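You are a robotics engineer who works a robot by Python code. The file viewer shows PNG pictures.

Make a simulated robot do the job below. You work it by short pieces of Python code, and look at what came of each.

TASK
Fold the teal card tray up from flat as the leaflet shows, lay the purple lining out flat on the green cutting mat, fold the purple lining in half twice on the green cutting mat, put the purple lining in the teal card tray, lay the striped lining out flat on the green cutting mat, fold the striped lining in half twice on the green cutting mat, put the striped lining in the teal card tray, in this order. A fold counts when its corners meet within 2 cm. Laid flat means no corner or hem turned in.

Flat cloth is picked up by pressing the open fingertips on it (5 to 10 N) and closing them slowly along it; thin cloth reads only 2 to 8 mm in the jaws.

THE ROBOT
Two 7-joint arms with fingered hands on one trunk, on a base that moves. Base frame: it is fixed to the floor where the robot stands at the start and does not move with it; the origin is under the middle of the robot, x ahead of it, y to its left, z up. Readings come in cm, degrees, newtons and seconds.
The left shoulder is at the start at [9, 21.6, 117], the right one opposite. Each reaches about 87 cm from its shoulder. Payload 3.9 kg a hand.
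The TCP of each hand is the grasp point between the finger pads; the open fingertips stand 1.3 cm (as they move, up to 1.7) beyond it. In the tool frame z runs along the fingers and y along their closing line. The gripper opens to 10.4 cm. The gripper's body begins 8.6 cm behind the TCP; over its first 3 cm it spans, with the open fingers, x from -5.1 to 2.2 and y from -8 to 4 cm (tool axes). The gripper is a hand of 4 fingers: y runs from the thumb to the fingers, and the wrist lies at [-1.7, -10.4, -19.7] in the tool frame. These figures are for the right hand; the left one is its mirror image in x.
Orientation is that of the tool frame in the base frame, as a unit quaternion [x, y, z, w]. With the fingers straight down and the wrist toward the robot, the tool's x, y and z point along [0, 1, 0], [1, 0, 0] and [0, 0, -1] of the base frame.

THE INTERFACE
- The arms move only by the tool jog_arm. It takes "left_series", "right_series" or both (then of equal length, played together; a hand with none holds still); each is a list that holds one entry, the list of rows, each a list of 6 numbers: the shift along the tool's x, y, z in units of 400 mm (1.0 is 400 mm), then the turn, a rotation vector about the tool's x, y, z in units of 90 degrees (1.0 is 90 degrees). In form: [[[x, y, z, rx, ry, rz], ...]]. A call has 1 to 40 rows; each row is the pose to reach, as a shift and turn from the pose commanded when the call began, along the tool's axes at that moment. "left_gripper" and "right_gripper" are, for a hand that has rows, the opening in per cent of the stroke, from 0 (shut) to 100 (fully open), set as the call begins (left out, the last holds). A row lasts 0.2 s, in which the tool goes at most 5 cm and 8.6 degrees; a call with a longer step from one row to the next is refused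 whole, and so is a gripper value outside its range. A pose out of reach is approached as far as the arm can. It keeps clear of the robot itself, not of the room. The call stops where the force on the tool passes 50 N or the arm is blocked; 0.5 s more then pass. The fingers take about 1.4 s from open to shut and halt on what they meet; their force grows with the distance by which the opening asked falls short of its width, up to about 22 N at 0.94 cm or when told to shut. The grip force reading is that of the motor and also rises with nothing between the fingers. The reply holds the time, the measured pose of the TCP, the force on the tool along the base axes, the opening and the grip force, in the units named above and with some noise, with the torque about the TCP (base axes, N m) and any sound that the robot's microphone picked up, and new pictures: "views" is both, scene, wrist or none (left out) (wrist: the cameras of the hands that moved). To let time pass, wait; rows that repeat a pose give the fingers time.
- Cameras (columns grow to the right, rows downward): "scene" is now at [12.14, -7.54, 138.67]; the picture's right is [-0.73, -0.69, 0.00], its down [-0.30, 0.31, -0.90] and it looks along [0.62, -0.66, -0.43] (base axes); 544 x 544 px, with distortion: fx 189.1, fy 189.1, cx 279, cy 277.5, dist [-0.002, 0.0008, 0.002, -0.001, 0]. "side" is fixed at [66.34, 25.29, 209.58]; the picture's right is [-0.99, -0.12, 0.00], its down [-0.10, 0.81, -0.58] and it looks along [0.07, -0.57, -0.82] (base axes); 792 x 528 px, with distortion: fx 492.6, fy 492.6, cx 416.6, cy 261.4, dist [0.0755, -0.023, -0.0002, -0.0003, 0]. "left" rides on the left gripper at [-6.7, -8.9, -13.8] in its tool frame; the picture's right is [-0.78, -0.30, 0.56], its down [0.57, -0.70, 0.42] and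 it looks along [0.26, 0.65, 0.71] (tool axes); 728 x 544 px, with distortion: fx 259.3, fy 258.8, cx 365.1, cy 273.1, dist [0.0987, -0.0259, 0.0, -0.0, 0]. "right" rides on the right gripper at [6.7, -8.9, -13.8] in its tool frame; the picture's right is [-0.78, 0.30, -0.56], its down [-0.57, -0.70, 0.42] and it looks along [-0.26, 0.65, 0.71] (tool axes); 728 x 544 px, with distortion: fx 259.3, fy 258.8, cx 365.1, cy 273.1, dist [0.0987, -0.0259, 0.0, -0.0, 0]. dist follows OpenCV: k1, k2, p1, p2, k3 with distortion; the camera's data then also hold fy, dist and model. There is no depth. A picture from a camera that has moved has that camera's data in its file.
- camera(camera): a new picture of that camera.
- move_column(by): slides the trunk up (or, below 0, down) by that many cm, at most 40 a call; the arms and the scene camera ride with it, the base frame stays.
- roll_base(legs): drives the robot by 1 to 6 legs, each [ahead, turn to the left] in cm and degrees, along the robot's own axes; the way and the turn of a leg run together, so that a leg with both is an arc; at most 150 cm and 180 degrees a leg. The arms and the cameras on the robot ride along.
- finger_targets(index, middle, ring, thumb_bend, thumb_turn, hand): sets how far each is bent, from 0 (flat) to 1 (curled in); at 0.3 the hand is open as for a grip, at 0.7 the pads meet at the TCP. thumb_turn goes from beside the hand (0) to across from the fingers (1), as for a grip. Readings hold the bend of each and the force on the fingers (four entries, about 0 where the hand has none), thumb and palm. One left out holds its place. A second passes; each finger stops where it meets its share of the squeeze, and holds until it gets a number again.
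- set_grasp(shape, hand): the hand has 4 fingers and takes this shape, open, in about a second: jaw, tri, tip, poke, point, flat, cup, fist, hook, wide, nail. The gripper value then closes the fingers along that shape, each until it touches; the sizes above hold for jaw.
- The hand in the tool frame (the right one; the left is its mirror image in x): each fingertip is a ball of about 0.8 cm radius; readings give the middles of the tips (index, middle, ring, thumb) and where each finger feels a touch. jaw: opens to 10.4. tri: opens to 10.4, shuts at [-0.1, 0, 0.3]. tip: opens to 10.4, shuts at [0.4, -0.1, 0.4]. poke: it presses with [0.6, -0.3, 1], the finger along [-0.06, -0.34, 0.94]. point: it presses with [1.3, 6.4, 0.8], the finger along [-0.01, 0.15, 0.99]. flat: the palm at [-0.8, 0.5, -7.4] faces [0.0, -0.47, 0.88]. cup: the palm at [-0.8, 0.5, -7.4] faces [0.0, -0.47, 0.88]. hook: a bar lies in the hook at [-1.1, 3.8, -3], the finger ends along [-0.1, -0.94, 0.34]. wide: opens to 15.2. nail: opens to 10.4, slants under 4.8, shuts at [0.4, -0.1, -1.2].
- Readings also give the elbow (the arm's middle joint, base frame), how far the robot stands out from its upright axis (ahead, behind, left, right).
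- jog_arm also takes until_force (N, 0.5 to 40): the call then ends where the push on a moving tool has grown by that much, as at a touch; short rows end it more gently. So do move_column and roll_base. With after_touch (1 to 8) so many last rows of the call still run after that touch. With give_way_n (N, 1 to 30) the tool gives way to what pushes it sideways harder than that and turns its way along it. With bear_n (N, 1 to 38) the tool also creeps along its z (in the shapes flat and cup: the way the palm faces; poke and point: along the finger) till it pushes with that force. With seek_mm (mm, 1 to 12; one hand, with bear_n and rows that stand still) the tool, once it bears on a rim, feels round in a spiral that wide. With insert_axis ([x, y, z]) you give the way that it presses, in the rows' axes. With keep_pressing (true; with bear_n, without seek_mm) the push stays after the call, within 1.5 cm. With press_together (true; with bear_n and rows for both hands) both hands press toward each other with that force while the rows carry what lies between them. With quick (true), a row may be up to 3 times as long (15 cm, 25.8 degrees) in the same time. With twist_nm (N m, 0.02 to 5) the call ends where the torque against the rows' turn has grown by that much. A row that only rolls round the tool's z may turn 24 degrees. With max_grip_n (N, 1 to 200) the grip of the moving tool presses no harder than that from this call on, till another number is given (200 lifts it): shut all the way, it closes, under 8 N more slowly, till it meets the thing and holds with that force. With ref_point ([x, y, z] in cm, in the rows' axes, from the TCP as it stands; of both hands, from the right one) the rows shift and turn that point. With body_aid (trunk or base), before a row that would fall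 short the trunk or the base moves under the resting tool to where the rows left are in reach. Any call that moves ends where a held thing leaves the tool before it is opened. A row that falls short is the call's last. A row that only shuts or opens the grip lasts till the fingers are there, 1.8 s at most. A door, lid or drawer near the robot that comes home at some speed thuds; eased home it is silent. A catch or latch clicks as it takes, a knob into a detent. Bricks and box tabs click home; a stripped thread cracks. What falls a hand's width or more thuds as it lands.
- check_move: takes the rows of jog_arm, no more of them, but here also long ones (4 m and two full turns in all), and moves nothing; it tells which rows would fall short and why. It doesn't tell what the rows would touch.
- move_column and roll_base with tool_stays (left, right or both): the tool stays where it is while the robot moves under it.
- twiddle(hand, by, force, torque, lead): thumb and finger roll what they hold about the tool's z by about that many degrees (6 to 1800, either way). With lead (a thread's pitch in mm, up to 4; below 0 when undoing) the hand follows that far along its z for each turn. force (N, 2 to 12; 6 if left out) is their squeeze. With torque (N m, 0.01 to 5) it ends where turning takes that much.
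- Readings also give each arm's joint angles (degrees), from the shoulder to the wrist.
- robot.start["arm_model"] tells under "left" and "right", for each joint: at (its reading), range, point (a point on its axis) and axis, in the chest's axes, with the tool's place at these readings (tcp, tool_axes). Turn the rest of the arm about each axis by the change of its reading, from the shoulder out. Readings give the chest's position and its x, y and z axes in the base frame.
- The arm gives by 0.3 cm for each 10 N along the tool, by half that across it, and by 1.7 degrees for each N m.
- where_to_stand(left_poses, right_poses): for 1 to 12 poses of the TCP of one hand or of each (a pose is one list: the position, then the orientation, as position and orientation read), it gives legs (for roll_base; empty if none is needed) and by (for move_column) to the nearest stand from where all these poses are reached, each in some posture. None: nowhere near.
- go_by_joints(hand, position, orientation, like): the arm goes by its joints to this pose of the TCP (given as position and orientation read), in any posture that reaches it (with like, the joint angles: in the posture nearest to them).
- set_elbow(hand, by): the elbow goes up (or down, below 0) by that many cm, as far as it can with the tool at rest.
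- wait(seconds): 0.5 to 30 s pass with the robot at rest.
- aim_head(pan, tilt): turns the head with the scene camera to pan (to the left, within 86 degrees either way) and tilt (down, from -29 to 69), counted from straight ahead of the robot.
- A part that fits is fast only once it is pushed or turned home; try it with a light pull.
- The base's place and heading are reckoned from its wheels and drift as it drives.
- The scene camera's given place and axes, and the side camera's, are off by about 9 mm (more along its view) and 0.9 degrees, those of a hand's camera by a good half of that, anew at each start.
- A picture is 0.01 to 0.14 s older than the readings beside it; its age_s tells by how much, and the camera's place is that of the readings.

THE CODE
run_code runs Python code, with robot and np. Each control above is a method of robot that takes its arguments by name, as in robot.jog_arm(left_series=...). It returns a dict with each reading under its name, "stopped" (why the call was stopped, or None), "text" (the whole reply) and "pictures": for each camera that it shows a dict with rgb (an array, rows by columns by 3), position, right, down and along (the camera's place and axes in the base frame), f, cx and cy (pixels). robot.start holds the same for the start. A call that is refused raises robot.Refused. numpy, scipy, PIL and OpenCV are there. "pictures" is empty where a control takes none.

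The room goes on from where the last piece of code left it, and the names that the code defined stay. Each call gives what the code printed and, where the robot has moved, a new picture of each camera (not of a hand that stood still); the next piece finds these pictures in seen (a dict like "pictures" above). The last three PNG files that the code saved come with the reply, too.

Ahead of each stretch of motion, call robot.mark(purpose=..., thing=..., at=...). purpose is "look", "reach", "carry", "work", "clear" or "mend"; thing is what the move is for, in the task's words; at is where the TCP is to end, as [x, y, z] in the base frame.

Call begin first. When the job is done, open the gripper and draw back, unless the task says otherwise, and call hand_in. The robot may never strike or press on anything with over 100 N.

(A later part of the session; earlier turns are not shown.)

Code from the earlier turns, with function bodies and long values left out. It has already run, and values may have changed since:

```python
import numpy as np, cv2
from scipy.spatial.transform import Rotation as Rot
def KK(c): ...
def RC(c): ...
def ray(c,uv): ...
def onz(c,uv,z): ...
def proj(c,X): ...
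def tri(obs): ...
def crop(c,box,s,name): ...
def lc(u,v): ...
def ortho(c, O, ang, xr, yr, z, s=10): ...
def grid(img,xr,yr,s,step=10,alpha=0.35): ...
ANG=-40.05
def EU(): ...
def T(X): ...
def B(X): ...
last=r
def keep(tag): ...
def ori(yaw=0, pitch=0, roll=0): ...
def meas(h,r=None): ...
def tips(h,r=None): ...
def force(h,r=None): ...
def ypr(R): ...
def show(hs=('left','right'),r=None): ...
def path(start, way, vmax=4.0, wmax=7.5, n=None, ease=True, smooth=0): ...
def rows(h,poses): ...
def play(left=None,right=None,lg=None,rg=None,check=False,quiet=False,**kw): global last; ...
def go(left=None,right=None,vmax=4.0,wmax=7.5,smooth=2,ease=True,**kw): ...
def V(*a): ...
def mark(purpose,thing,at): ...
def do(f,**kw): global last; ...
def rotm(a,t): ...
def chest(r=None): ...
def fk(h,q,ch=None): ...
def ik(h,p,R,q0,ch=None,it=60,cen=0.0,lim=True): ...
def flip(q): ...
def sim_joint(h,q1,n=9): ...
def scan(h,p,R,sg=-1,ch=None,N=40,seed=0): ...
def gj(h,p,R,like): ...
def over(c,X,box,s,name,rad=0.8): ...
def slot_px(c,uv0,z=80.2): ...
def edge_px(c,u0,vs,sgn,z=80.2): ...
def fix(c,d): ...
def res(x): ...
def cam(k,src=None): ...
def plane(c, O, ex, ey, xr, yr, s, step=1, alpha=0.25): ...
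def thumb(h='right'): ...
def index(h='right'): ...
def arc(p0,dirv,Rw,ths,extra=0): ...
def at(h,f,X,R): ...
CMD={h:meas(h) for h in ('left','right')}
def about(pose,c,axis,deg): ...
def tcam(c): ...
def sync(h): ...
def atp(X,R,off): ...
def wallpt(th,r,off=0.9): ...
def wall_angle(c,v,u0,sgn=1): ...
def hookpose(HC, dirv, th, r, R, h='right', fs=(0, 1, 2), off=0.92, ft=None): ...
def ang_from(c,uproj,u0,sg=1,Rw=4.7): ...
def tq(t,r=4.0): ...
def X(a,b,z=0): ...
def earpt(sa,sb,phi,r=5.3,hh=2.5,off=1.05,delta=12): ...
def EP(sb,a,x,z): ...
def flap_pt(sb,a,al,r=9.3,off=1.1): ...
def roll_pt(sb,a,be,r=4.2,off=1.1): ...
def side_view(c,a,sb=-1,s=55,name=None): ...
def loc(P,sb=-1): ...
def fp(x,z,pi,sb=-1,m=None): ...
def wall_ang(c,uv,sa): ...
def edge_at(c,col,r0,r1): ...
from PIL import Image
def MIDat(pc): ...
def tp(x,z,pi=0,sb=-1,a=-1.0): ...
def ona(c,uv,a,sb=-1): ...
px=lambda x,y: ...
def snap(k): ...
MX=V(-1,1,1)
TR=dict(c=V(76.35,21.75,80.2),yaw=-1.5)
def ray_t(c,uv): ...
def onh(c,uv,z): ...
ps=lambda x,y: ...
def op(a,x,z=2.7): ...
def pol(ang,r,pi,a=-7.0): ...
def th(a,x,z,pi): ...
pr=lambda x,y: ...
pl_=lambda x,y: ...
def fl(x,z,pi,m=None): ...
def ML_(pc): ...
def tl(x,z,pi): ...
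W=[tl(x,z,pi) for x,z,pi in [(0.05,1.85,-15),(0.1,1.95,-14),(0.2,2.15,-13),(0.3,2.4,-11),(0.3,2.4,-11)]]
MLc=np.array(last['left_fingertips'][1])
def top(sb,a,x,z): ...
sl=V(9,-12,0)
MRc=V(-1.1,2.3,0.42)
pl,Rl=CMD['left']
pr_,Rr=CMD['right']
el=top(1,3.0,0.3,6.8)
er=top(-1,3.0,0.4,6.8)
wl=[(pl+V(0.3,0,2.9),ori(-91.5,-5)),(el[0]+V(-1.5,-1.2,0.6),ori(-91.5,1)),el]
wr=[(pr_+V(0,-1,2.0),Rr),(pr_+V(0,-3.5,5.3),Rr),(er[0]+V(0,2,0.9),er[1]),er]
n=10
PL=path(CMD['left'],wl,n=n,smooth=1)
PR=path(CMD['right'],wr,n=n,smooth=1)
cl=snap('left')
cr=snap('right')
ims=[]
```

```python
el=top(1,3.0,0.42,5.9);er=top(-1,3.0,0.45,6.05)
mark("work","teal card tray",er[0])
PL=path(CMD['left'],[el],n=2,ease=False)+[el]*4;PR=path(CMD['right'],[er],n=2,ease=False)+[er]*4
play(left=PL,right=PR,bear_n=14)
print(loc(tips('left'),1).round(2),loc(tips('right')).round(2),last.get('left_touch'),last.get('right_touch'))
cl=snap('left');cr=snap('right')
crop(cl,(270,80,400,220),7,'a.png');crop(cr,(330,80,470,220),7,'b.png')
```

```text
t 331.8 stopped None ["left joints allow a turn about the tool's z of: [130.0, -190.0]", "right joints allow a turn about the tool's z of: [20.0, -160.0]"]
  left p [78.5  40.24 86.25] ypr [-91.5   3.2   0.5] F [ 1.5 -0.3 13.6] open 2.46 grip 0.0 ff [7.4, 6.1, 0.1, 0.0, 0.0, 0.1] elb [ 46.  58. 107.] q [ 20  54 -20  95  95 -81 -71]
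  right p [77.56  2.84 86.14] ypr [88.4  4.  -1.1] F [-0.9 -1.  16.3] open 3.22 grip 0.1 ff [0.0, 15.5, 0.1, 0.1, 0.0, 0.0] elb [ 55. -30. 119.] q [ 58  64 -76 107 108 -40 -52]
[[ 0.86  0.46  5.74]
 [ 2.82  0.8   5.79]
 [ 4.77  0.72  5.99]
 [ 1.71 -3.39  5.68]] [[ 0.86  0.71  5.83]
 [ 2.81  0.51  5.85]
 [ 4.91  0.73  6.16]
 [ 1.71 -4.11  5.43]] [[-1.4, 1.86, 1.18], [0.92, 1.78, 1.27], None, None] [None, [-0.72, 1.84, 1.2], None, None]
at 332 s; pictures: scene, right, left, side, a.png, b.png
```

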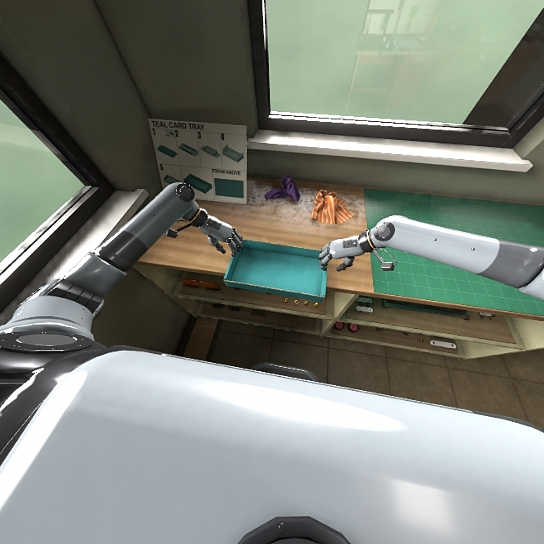

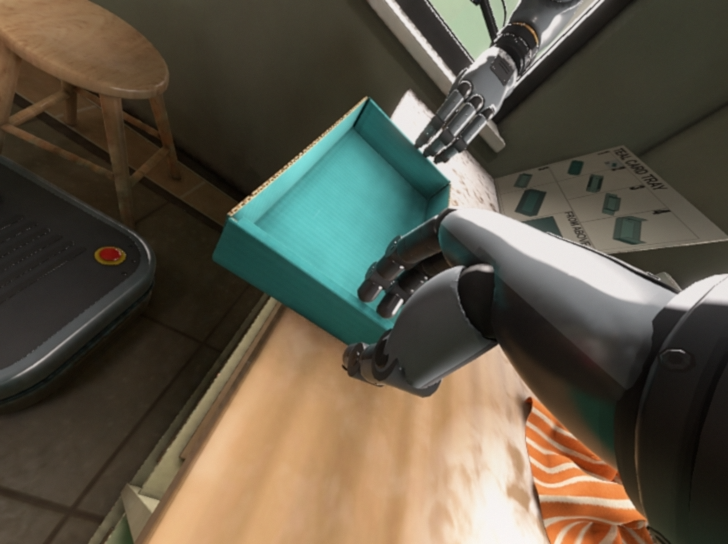

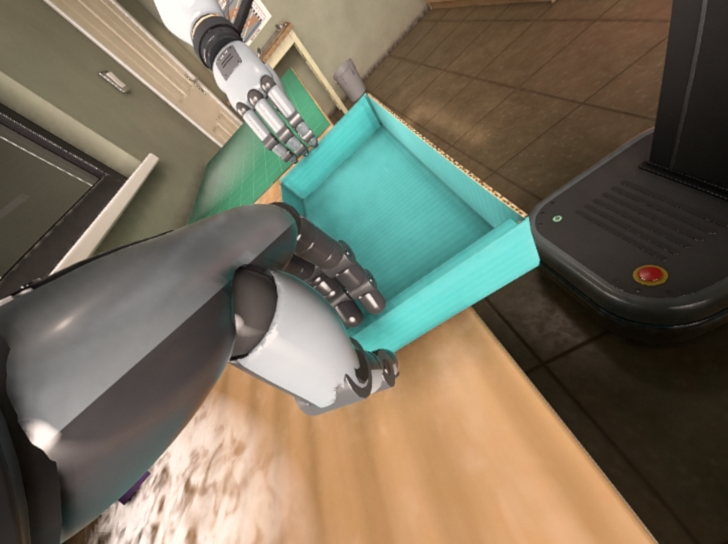

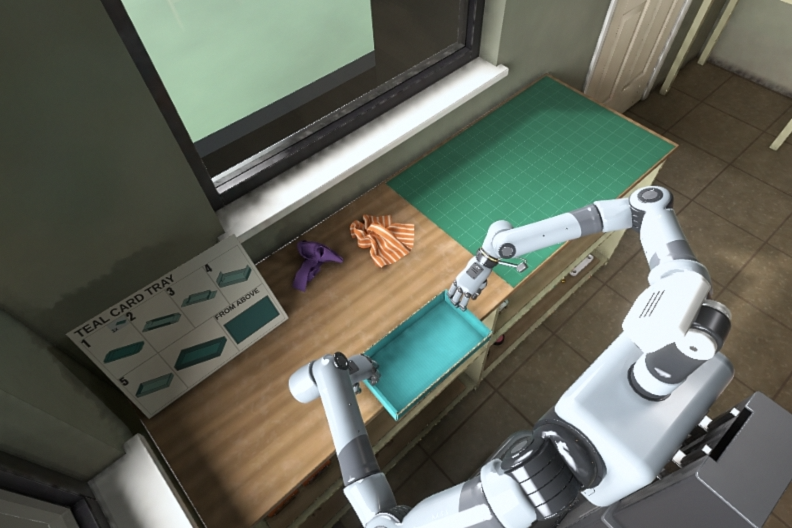

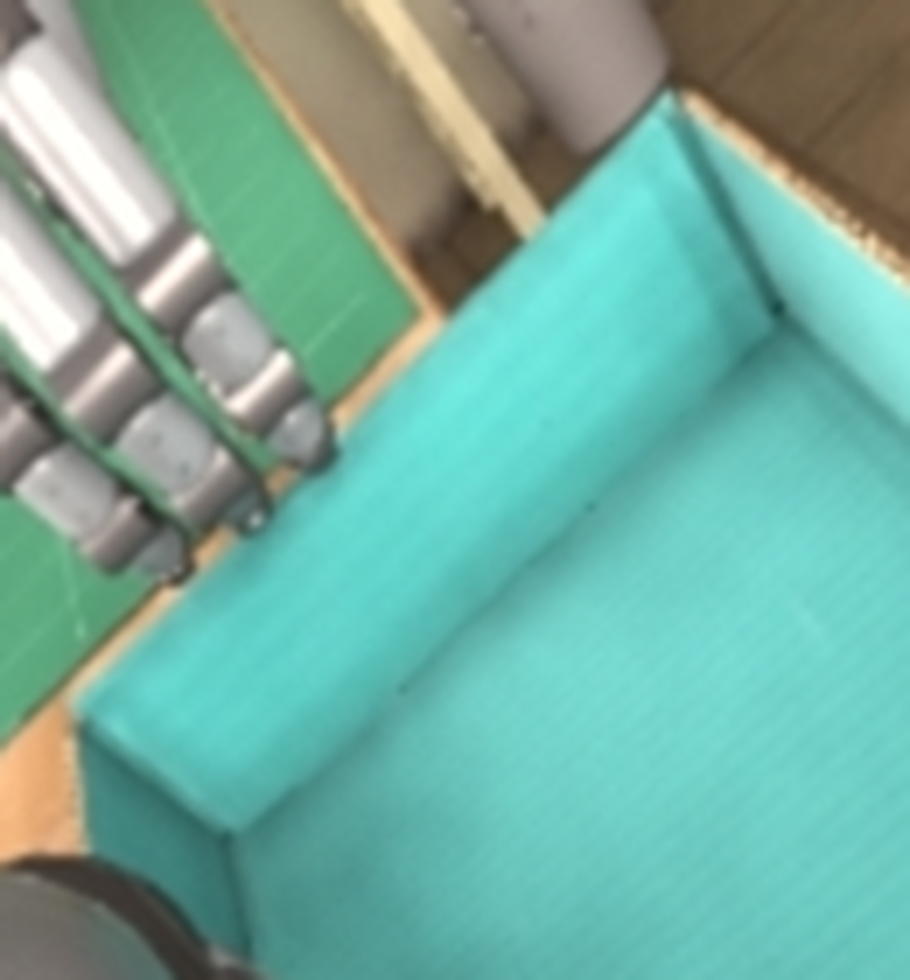

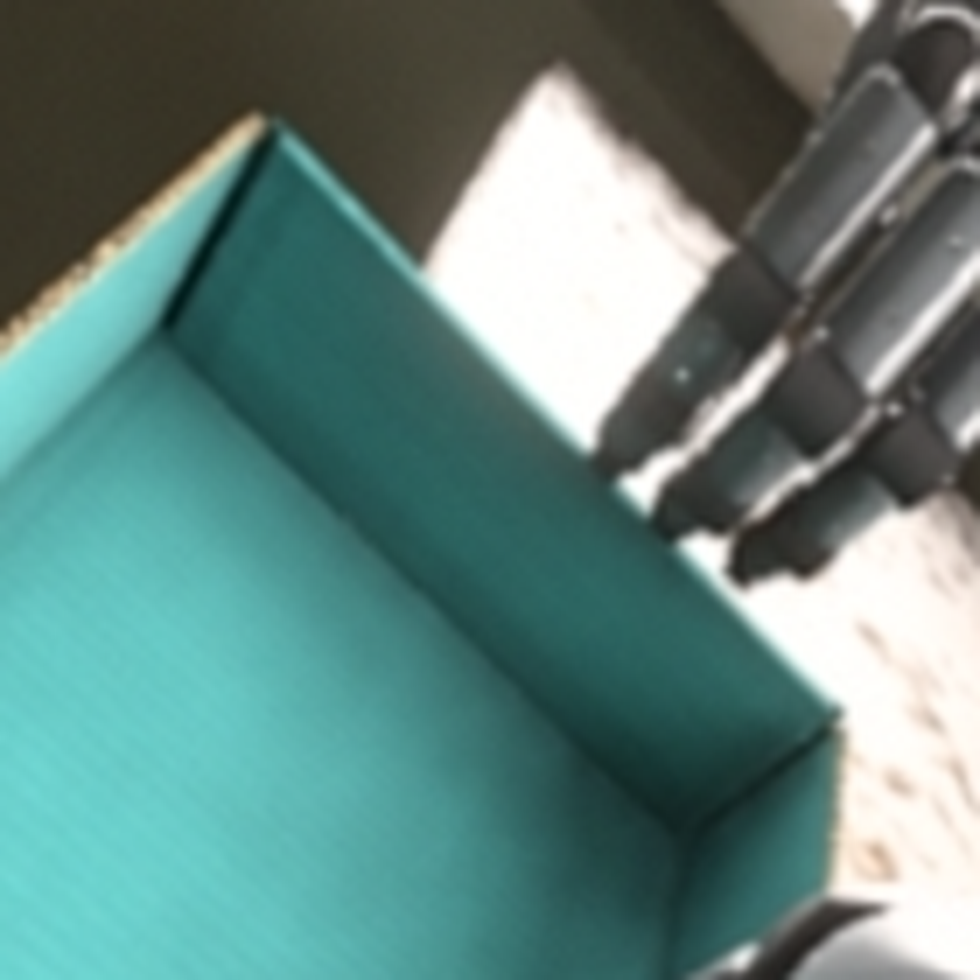

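```python
sync('left');sync('right')
pl,Rl=CMD['left'];pr_,Rr=CMD['right']
sl=V(9,-12,0);up=V(0,0,0.4)
mark("carry","teal card tray",pr_+sl)
n=13
PL=[(pl+up*0.6,Rl),(pl+up,Rl)]+path((pl+up,Rl),[(pl+up+V(3.5,-1.5,0),Rl),(pl+up+sl,Rl)],n=n,smooth=2)
PR=[(pr_+up*0.6,Rr),(pr_+up,Rr)]+path((pr_+up,Rr),[(pr_+up+V(3.5,-1.5,0),Rr),(pr_+up+sl,Rr)],n=n,smooth=2)
play(left=PL,right=PR,bear_n=5)
print(last.get('left_touch'),last.get('right_touch'))
```

```text
t 335.6 stopped None ["left joints allow a turn about the tool's z of: [60.0, -200.0]", "right joints allow a turn about the tool's z of: [40.0, -110.0]"]
  left p [87.4  28.37 86.32] ypr [-91.5   2.9   0.1] F [-0.2 -1.   5. ] open 2.48 grip 0.1 ff [0.0, 4.7, 0.1, 0.0, 0.0, 0.0] elb [ 55.  49. 107.] q [ 40  36 -31  76  86 -79 -66]
  right p [86.71 -9.02 85.98] ypr [88.4  3.6 -0.4] F [-1.   1.8  6.1] open 3.19 grip 0.1 ff [0.1, 8.2, 0.0, 0.0, 0.1, 0.0] elb [ 55. -29. 117.] q [ 55  58 -64  76 121 -61 -77]
[None, [0.97, 1.95, 1.29], None, None] [None, [-1.12, 1.87, 1.1], None, None]
at 336 s; pictures: scene, right, left, side
```

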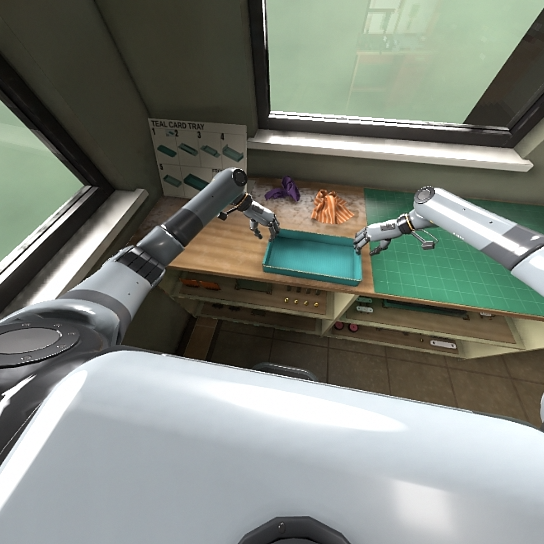

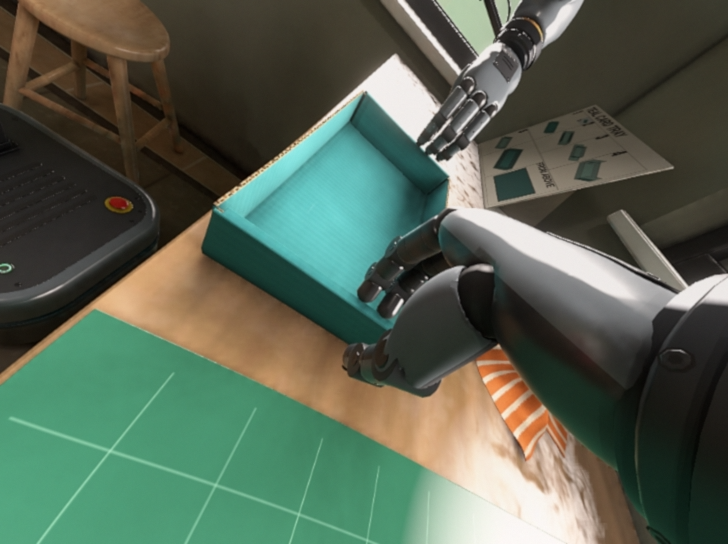

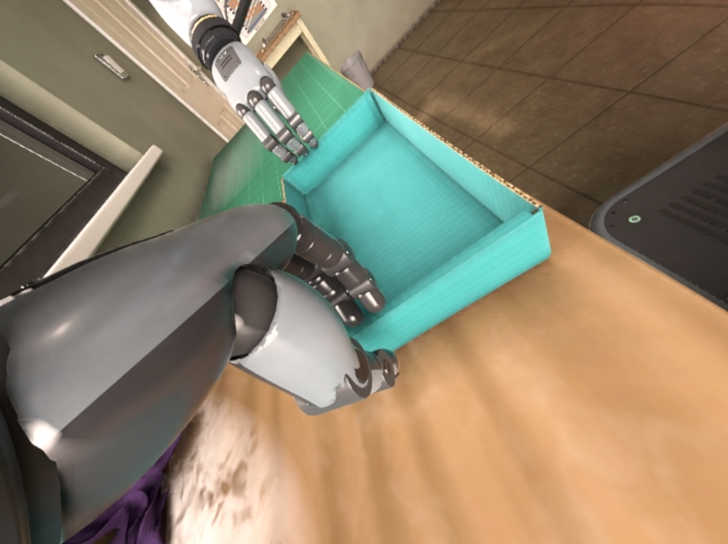

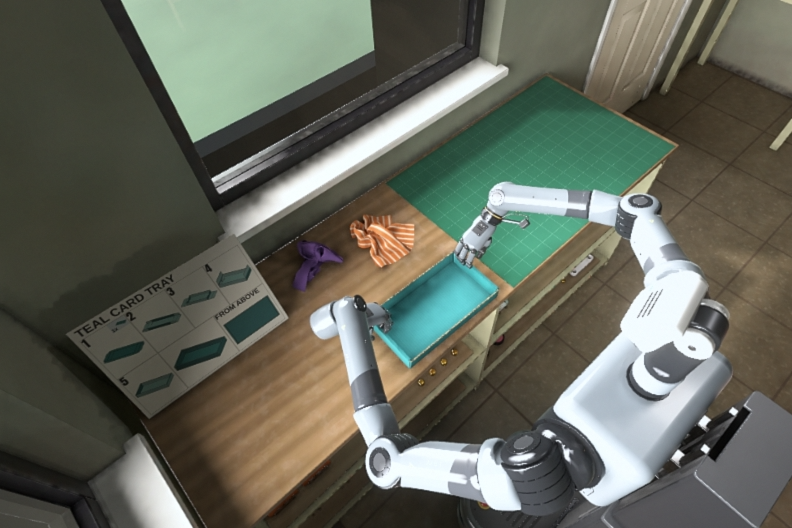

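```python
TR=dict(c=V(85.35,9.75,80.2),yaw=-1.5)
def avg(k,n=6):
    acc=[snap(k) for _ in range(n)];c=dict(acc[0]);c['rgb']=np.mean([a['rgb'] for a in acc],0).round().astype(np.uint8);return c
def gam(im,g=0.6): return (255*(np.asarray(im)/255.)**g).astype(np.uint8)
cd=avg('side');cs=avg('scene')
xr=(100,136);yr=(-14,42)
Image.fromarray(np.vstack([grid(gam(ortho(c,(0,0),ANG,xr,yr,81,18),0.75),xr,yr,18,4,0.15) for c in (cd,cs)])).save('a.png')
c2=dict(cd);c2['rgb']=gam(cd['rgb'],0.6);crop(c2,(280,205,425,300),8,'b.png')
```

```text
at 336 s; pictures: a.png, b.png
```

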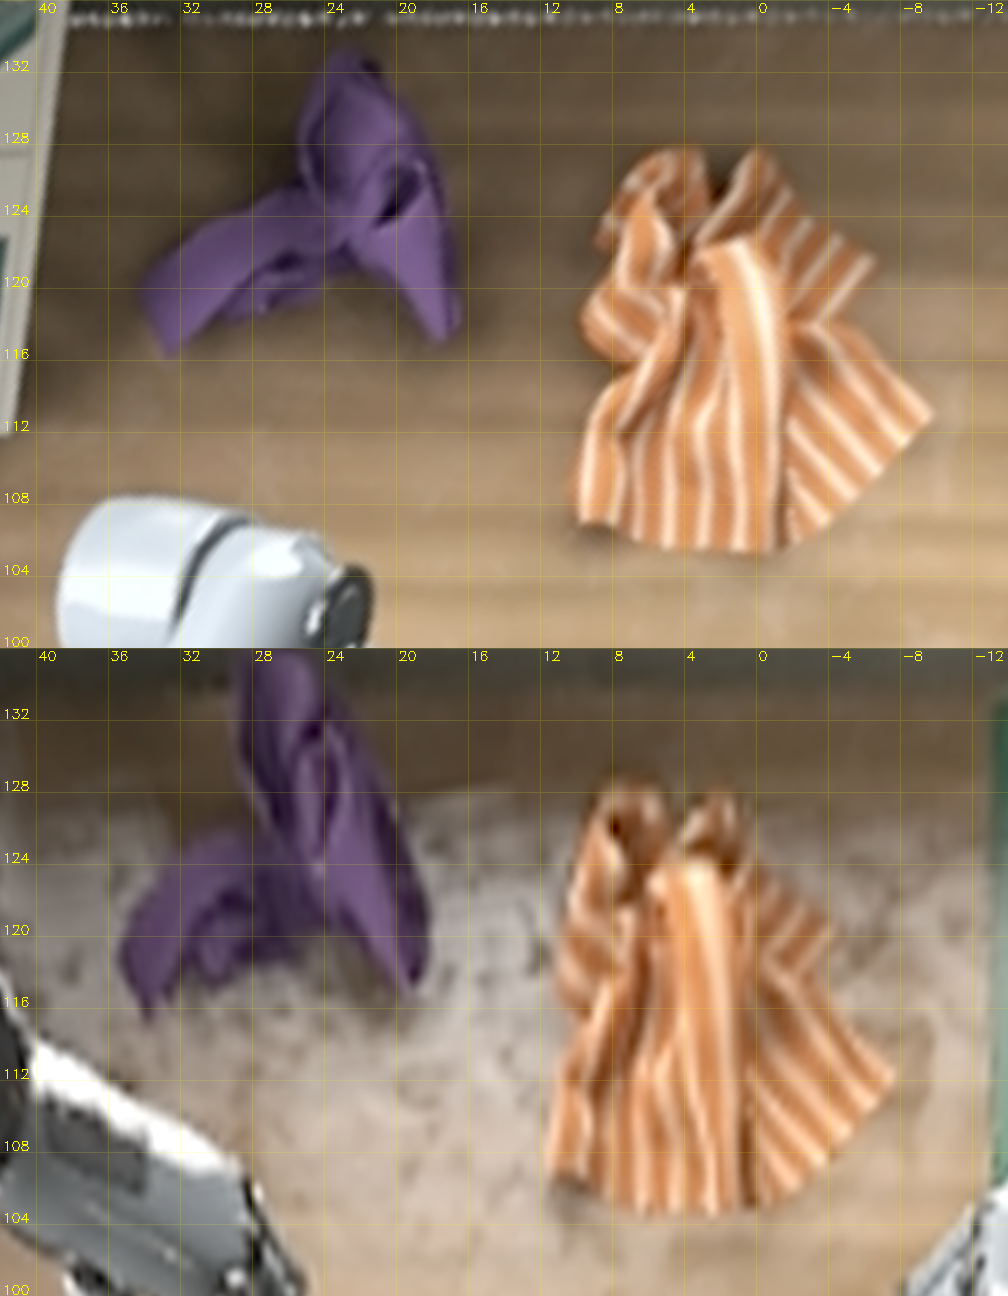

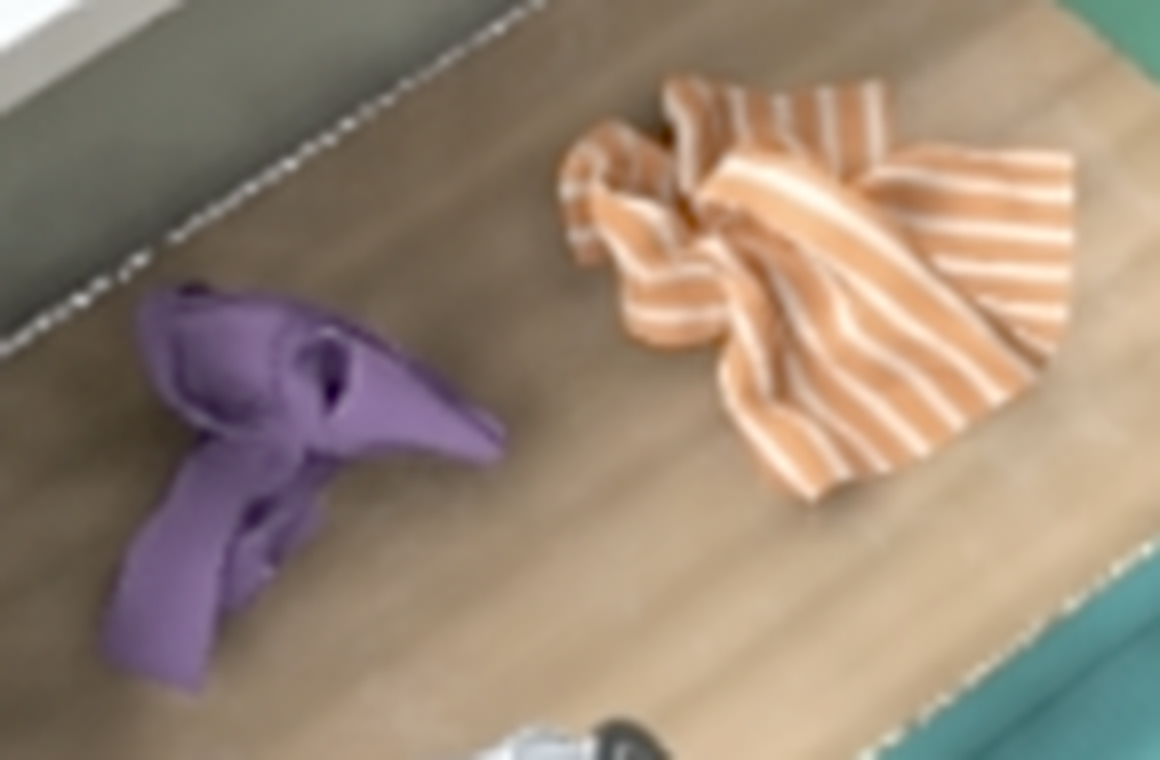

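```python
def chest_at(u,v,hd,z=122.7): return (V(u,v,z),Rot.from_euler('z',hd,degrees=True).as_matrix())
print(chest())
def reach(h,p,R,ch):
    o=scan(h,V(*p),R,-1,ch,N=14)
    if not o: return None
    b=max(o,key=lambda a:a[3]);return (round(b[3]),b[1].round().astype(int).tolist(),b[2].round().tolist())
for st in [(44,-14,-20),(43,-10,-28)]:
    ch=chest_at(*st);hd=st[2];print(st)
    f=Rot.from_euler('z',hd,degrees=True)
    W=lambda x,y,z:V(*(V(st[0],st[1],0)+f.apply([x,y,0]))[:2],z)
    for h,p,R in [('left',(117,19.5,81.5),ori(10,2)),('left',(116.5,34,81.5),ori(10,2)),('left',(106.5,11.5,81.5),ori(0,2)),('right',(112.5,-7,81.5),ori(10,2)),('left',(85,18,83),ori(0,2)),('left',(85,2,83),ori(0,2)),
        ('left',W(74,10,81.5),ori(hd,2)),('right',W(74,-20,81.5),ori(hd,2)),('left',W(44,10,81.5),ori(hd,2)),('right',W(44,-20,81.5),ori(hd,2)),('left',W(74,10,112),ori(hd,30))]:
        print(' ',h,np.round(p),reach(h,p,R,ch))
```

```text
(array([ 27.01,  13.62, 122.87]), array([[ 1.,  0., -0.],
       [-0.,  1.,  0.],
       [ 0., -0.,  1.]]))
(44, -14, -20)
  left [117.  20.  82.] (63, [7, 58, -17, 81, 31, -47, 47], [72.0, 25.0, 107.0])
  left [116.  34.  82.] (65, [23, 82, -59, 67, 69, -18, 42], [75.0, 28.0, 118.0])
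  left [106.  12.  82.] (38, [-6, 16, 13, 106, 10, -65, 12], [61.0, 13.0, 95.0])
  right [112.  -7.  82.] None
  left [85 18 83] (16, [37, 120, -115, 128, -49, -32, 154], [65.0, 30.0, 134.0])
  left [85  2 83] (5, [-45, 4, -14, 139, -17, -60, 24], [40.0, 10.0, 100.0])
  left [117. -30.  82.] (51, [59, 28, -75, 59, 34, -45, 65], [86.0, 1.0, 111.0])
  right [107. -58.  82.] (63, [58, 41, -80, 65, 41, -37, 62], [63.0, -58.0, 113.0])
  left [ 89. -20.  82.] (25, [-18, 2, -34, 118, -25, -68, 28], [52.0, 6.0, 94.0])
  right [ 79. -48.  82.] (20, [-22, 1, -18, 124, -11, -65, 10], [35.0, -34.0, 95.0])
  left [117. -30. 112.] (48, [52, 38, -44, 96, 8, -66, 60], [86.0, 7.0, 111.0])
(43, -10, -28)
  left [117.  20.  82.] (59, [-4, 59, -9, 85, 29, -48, 53], [72.0, 28.0, 107.0])
  left [116.  34.  82.] (63, [1, 42, 25, 69, 33, -52, 7], [72.0, 23.0, 102.0])
  left [106.  12.  82.] (35, [-11, 16, 16, 109, 8, -65, 17], [61.0, 16.0, 95.0])
  right [112.  -7.  82.] None
  left [85 18 83] (13, [31, 121, -116, 131, -49, -39, 158], [70.0, 31.0, 135.0])
  left [85  2 83] (5, [-48, 3, -15, 139, -23, -59, 33], [41.0, 15.0, 101.0])
  left [113. -36.  82.] (51, [59, 28, -75, 59, 34, -45, 65], [86.0, -1.0, 111.0])
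  right [ 99. -62.  82.] (63, [58, 41, -80, 65, 41, -37, 62], [55.0, -56.0, 113.0])
  left [ 87. -22.  82.] (25, [-18, 2, -34, 118, -25, -68, 28], [53.0, 9.0, 94.0])
  right [ 72. -48.  82.] (20, [-22, 1, -18, 124, -11, -65, 10], [32.0, -28.0, 95.0])
  left [113. -36. 112.] (48, [52, 38, -44, 96, 8, -66, 60], [87.0, 5.0, 111.0])
at 336 s; pictures: none, as the robot has not moved
```

```python
sync('left');sync('right')
pl,Rl=CMD['left'];pr_,Rr=CMD['right']
el=(V(82,35,99),ori(12,0));er=(V(78,-9,99),ori(5,0))
wl=[(pl+V(0,0,3.5),Rl),(pl+V(-2,3,9),ori(-55,2)),el];wr=[(pr_+V(0,0,3.5),Rr),(pr_+V(-3,0,9),ori(58,2)),er]
c=go(left=wl,right=wr,vmax=3.5,wmax=8,smooth=1,check=True)
if 'every row' in c['text']:
    mark("clear","teal card tray",el[0])
    go(left=wl,right=wr,vmax=3.5,wmax=8,smooth=1)
    mark("reach","purple lining",V(99,-3,99))
    r=do('roll_base',legs=[[9,-85],[12,0],[11,67]]);show()
    print(chest(),r['robot x, y, heading'])
    sync('left');sync('right')
```

```text
every row is in reach
left fingertips at the last pose, as now bent (base frame): [[86.9, -27.8, 98.6], [87.9, -26.1, 98.5], [88.7, -24.2, 98.9], [83.6, -25.0, 98.7]]
right fingertips at the last pose, as now bent (base frame): [[56.3, -57.7, 98.5], [55.0, -59.3, 98.6], [54.0, -61.1, 98.9], [51.9, -55.7, 98.6]]
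t 339.2 stopped None ["left joints allow a turn about the tool's z of: [240.0, -30.0]", "right joints allow a turn about the tool's z of: [100.0, -230.0]"]
  left p [82.07 35.05 99.09] ypr [12.2  0.2  0.1] F [ 1.2  0.2 -0.3] open 2.51 grip 0.1 ff [0.1, 0.1, 0.0, 0.0, 0.1, 0.0] elb [ 47.  54. 104.] q [ 21  44 -26 126  22 -95  56]
  right p [77.93 -9.1  98.98] ypr [ 4.8 -0.3 -0.1] F [-0.2 -0.3  0. ] open 3.14 grip 0.1 ff [0.1, 0.0, 0.1, 0.0, 0.0, 0.0] elb [ 44. -36. 127.] q [ 54  93 -70 138  44 -54  72]
t 347.2 stopped None []
  left p [99.32 -9.08 99.02] ypr [-6.3 -0.   0.3] F [-0.2  0.6  0.6] open 2.51 grip 0.0 ff [0.0, 0.0, 0.0, 0.0, 0.0, 0.0] elb [ 72.  20. 104.] q [ 21  44 -26 126  22 -95  56]
  right p [ 81.54 -49.75  98.89] ypr [-13.1   0.1  -0.4] F [-0.  -0.3  0.1] open 3.14 grip 0.1 ff [0.0, 0.0, 0.0, 0.0, 0.0, 0.1] elb [ 41. -65. 127.] q [ 54  94 -70 138  44 -54  72]
(array([ 40.45, -12.19, 122.6 ]), array([[ 0.95,  0.32, -0.  ],
       [-0.32,  0.95, -0.  ],
       [ 0.  ,  0.  ,  1.  ]])) [23.08, -35.33, -58.2]
at 347 s; pictures: scene, right, left, side
```

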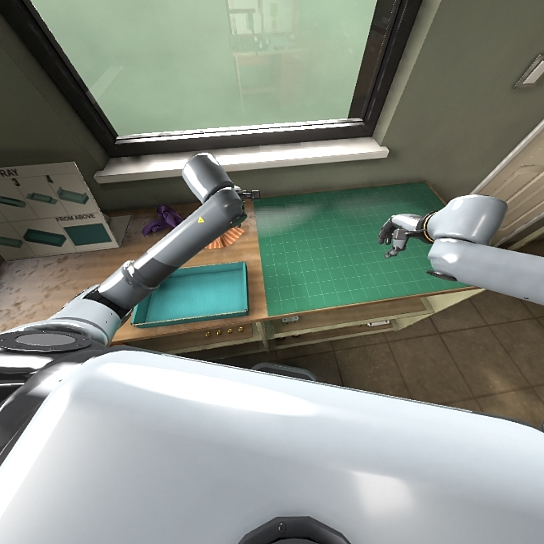

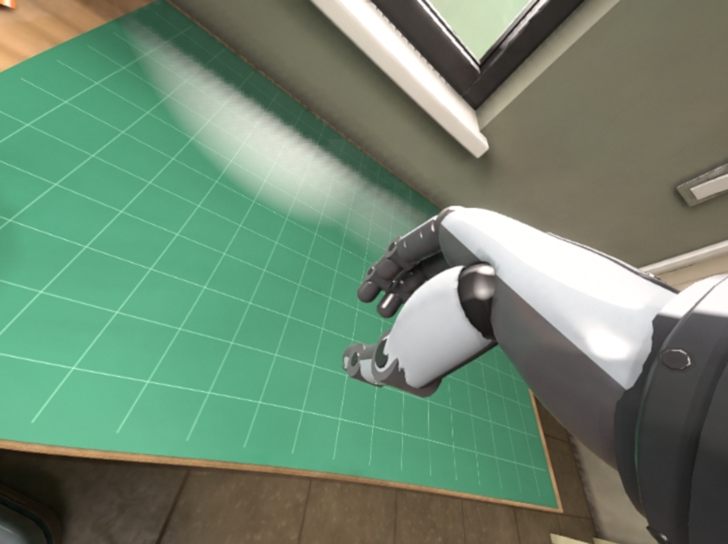

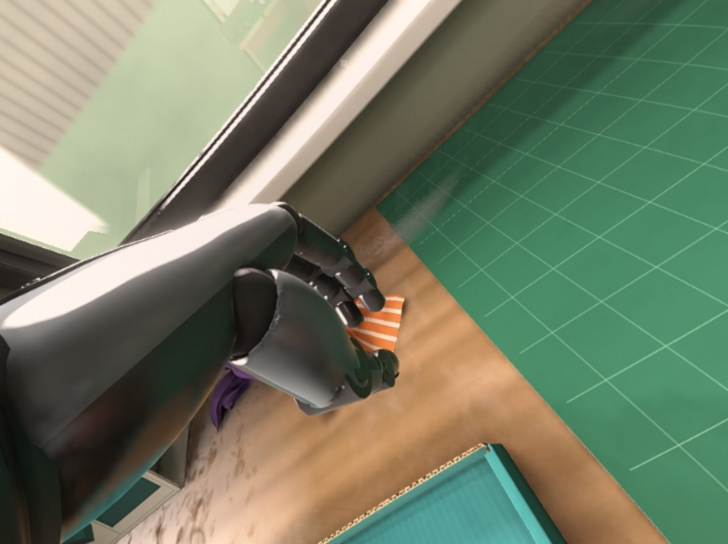

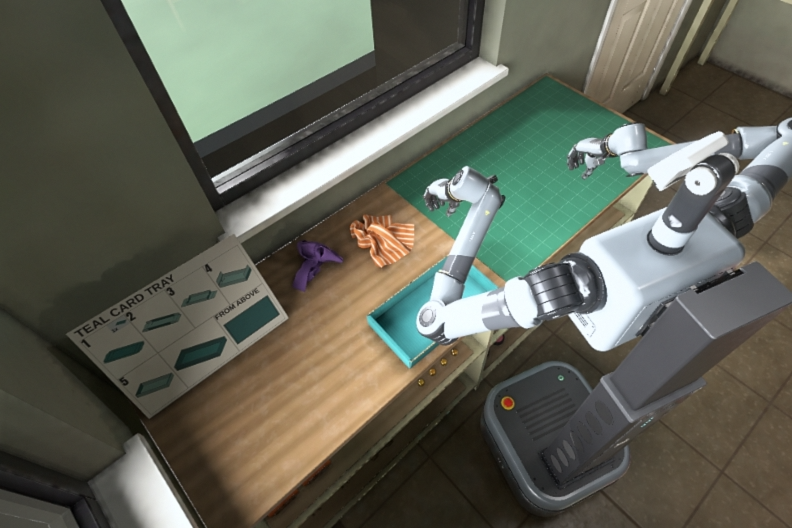

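```python
cl=cam('left');cr=cam('right');cs=cam('scene')
xr=(70,138);yr=(-70,30)
Image.fromarray(np.vstack([grid(ortho(c,(0,0),ANG,xr,yr,80.2,8),xr,yr,8,5,0.2) for c in (cl,cr)])).save('b.png')
el=(V(109,30,92.5),ori(5,-3))
wl=[(V(103,12,98),ori(0,0)),el]
c=go(left=wl,vmax=4,smooth=2,check=True)
if 'every row' in c['text']:
    mark("reach","purple lining",el[0])
    go(left=wl,vmax=4,smooth=2,lg=45)
    cl=avg('left',4);c2=dict(cl);c2['rgb']=gam(cl['rgb'],0.6);crop(c2,(300,140,540,380),4.5,'a.png')
    xr=(110,136);yr=(12,40)
    Image.fromarray(grid(ortho(c2,(0,0),ANG,xr,yr,80.5,36),xr,yr,36,2,0.15)).save('c.png')
```

```text
every row is in reach
left fingertips at the last pose, as now bent (base frame): [[103.9, -49.0, 91.9], [105.0, -47.4, 91.9], [106.2, -45.8, 92.2], [101.1, -45.9, 92.3]]
t 350.3 stopped None ["left joints allow a turn about the tool's z of: [70.0, -130.0]"]
  left p [108.89  29.88  92.43] ypr [ 4.9 -3.1 -0.3] F [-0.7 -0.2 -0.2] open 4.56 grip 0.0 ff [0.0, 0.1, 0.0, 0.1, 0.0, 0.0] elb [ 65.  29. 107.] q [  0  58  12  89  47 -67  17]
at 350 s; pictures: scene, left, side, b.png, a.png, c.png
```

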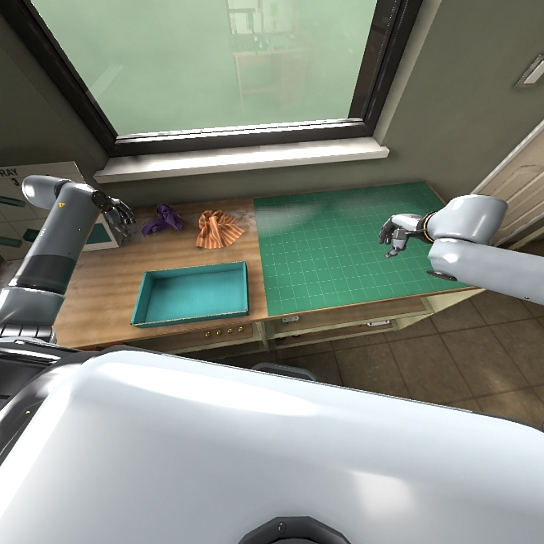

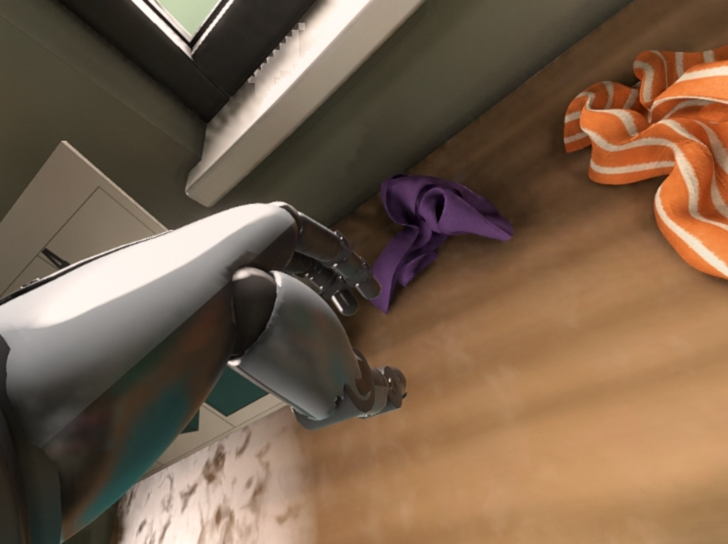

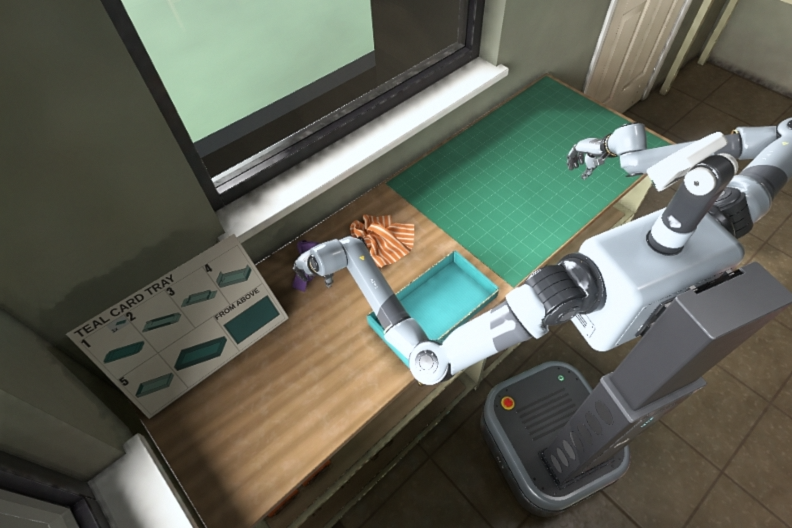

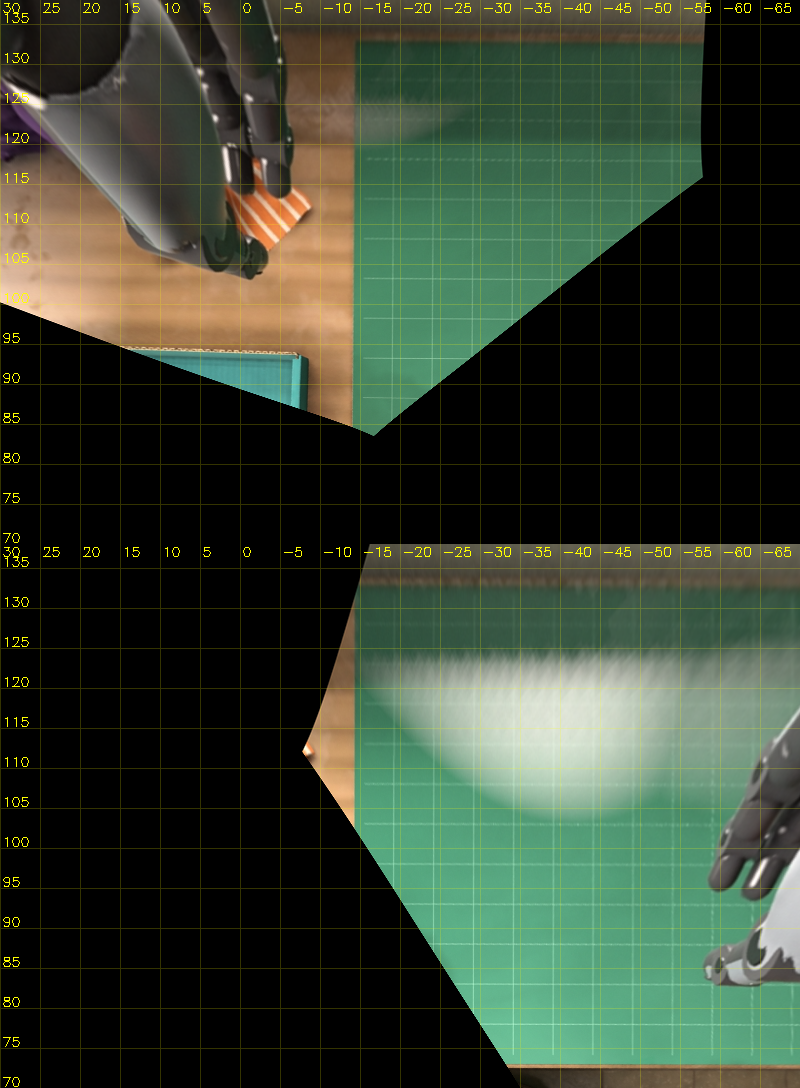

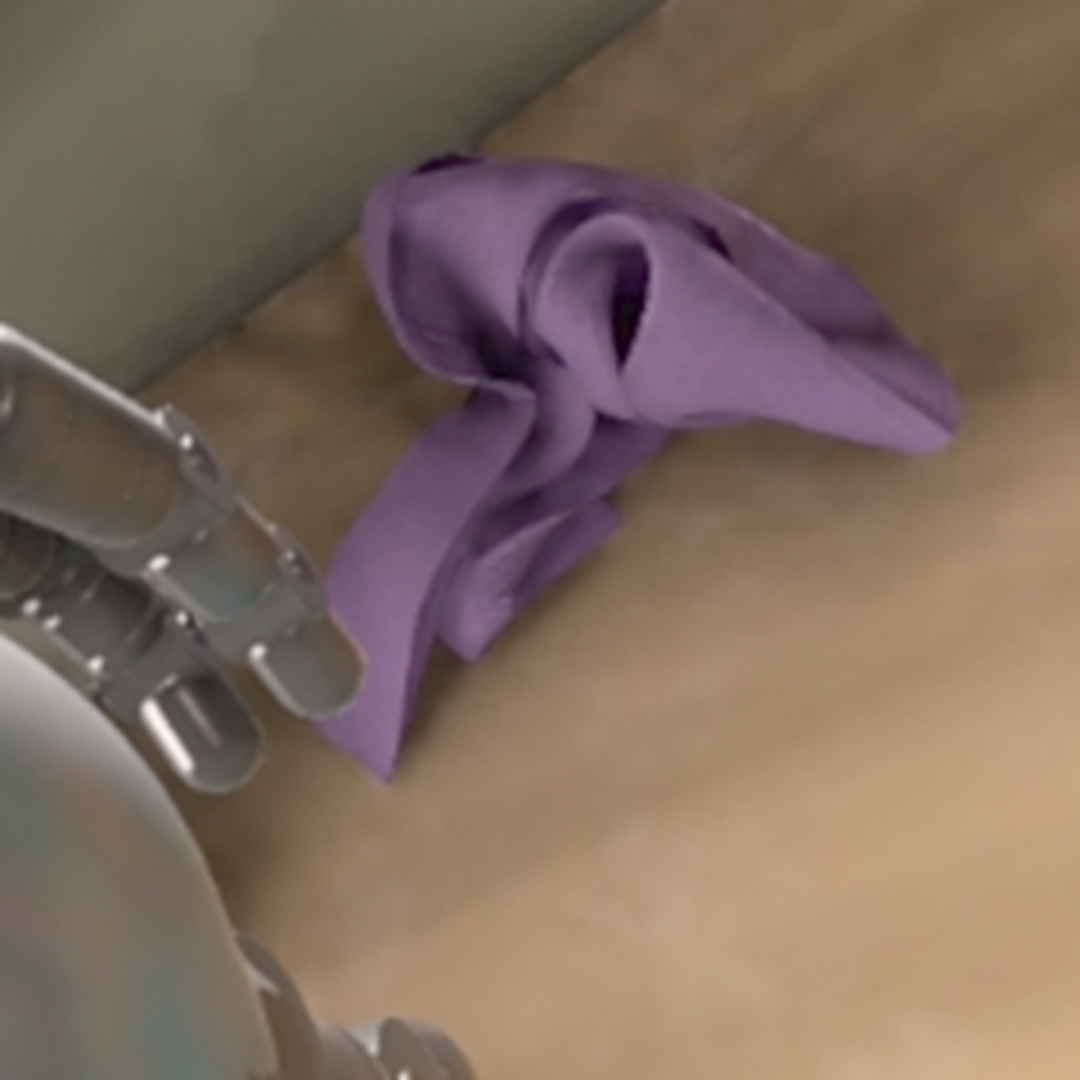

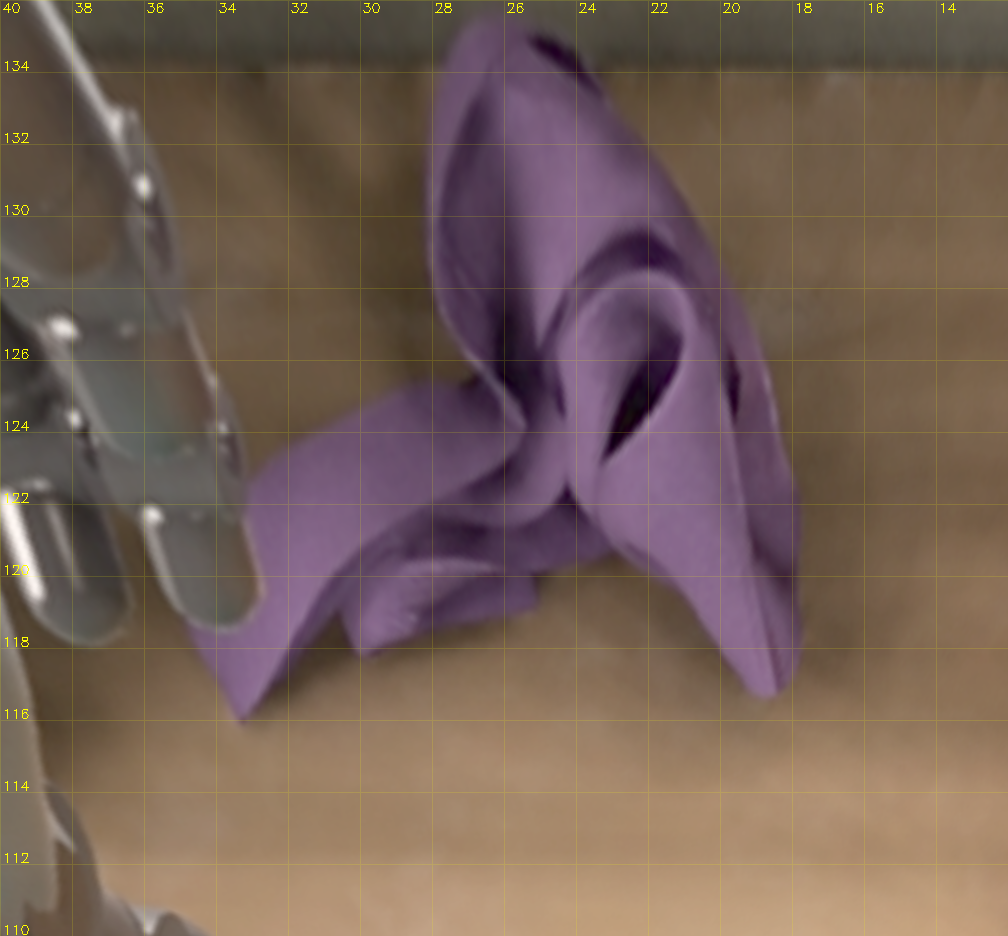

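```python
RG=ori(2,1.5)
g=V(119.0,33.0,81.5)
mark("reach","purple lining",g)
go(left=[(g+V(-2,-0.5,5.5),RG),(g+V(0,0,2.2),RG)],vmax=3,smooth=1,lg=29)
cl=avg('left',3);c2=dict(cl);c2['rgb']=gam(cl['rgb'],0.6)
tp_=tips('left');print(tp_.round(2))
def marks(im,xr,yr,s,P,col=(255,0,0),r=0.5):
    im=im.copy()
    for p in P: cv2.circle(im,(int((yr[1]-p[1])*s),int((xr[1]-p[0])*s)),int(r*s),col,1)
    return im
xr=(110,130);yr=(20,40)
Image.fromarray(marks(grid(ortho(c2,(0,0),ANG,xr,yr,80.4,45),xr,yr,45,2,0.15),xr,yr,45,tp_)).save('c.png')
crop(c2,(280,160,520,430),4,'a.png')
```

```text
t 352.1 stopped None ["left joints allow a turn about the tool's z of: [10.0, -60.0]"]
  left p [118.99  32.95  83.63] ypr [ 1.9  1.4 -0.2] F [ 0.1 -0.4 -0.5] open 2.96 grip 0.0 ff [0.1, 0.1, 0.0, 0.0, 0.1, 0.1] elb [ 76.  21. 109.] q [ 30  51  -3  41  53 -46  -8]
[[121.32  32.13  83.28]
 [121.26  34.14  83.24]
 [121.16  36.11  83.59]
 [116.71  32.89  83.29]]
at 352 s; pictures: scene, left, side, c.png, a.png
```

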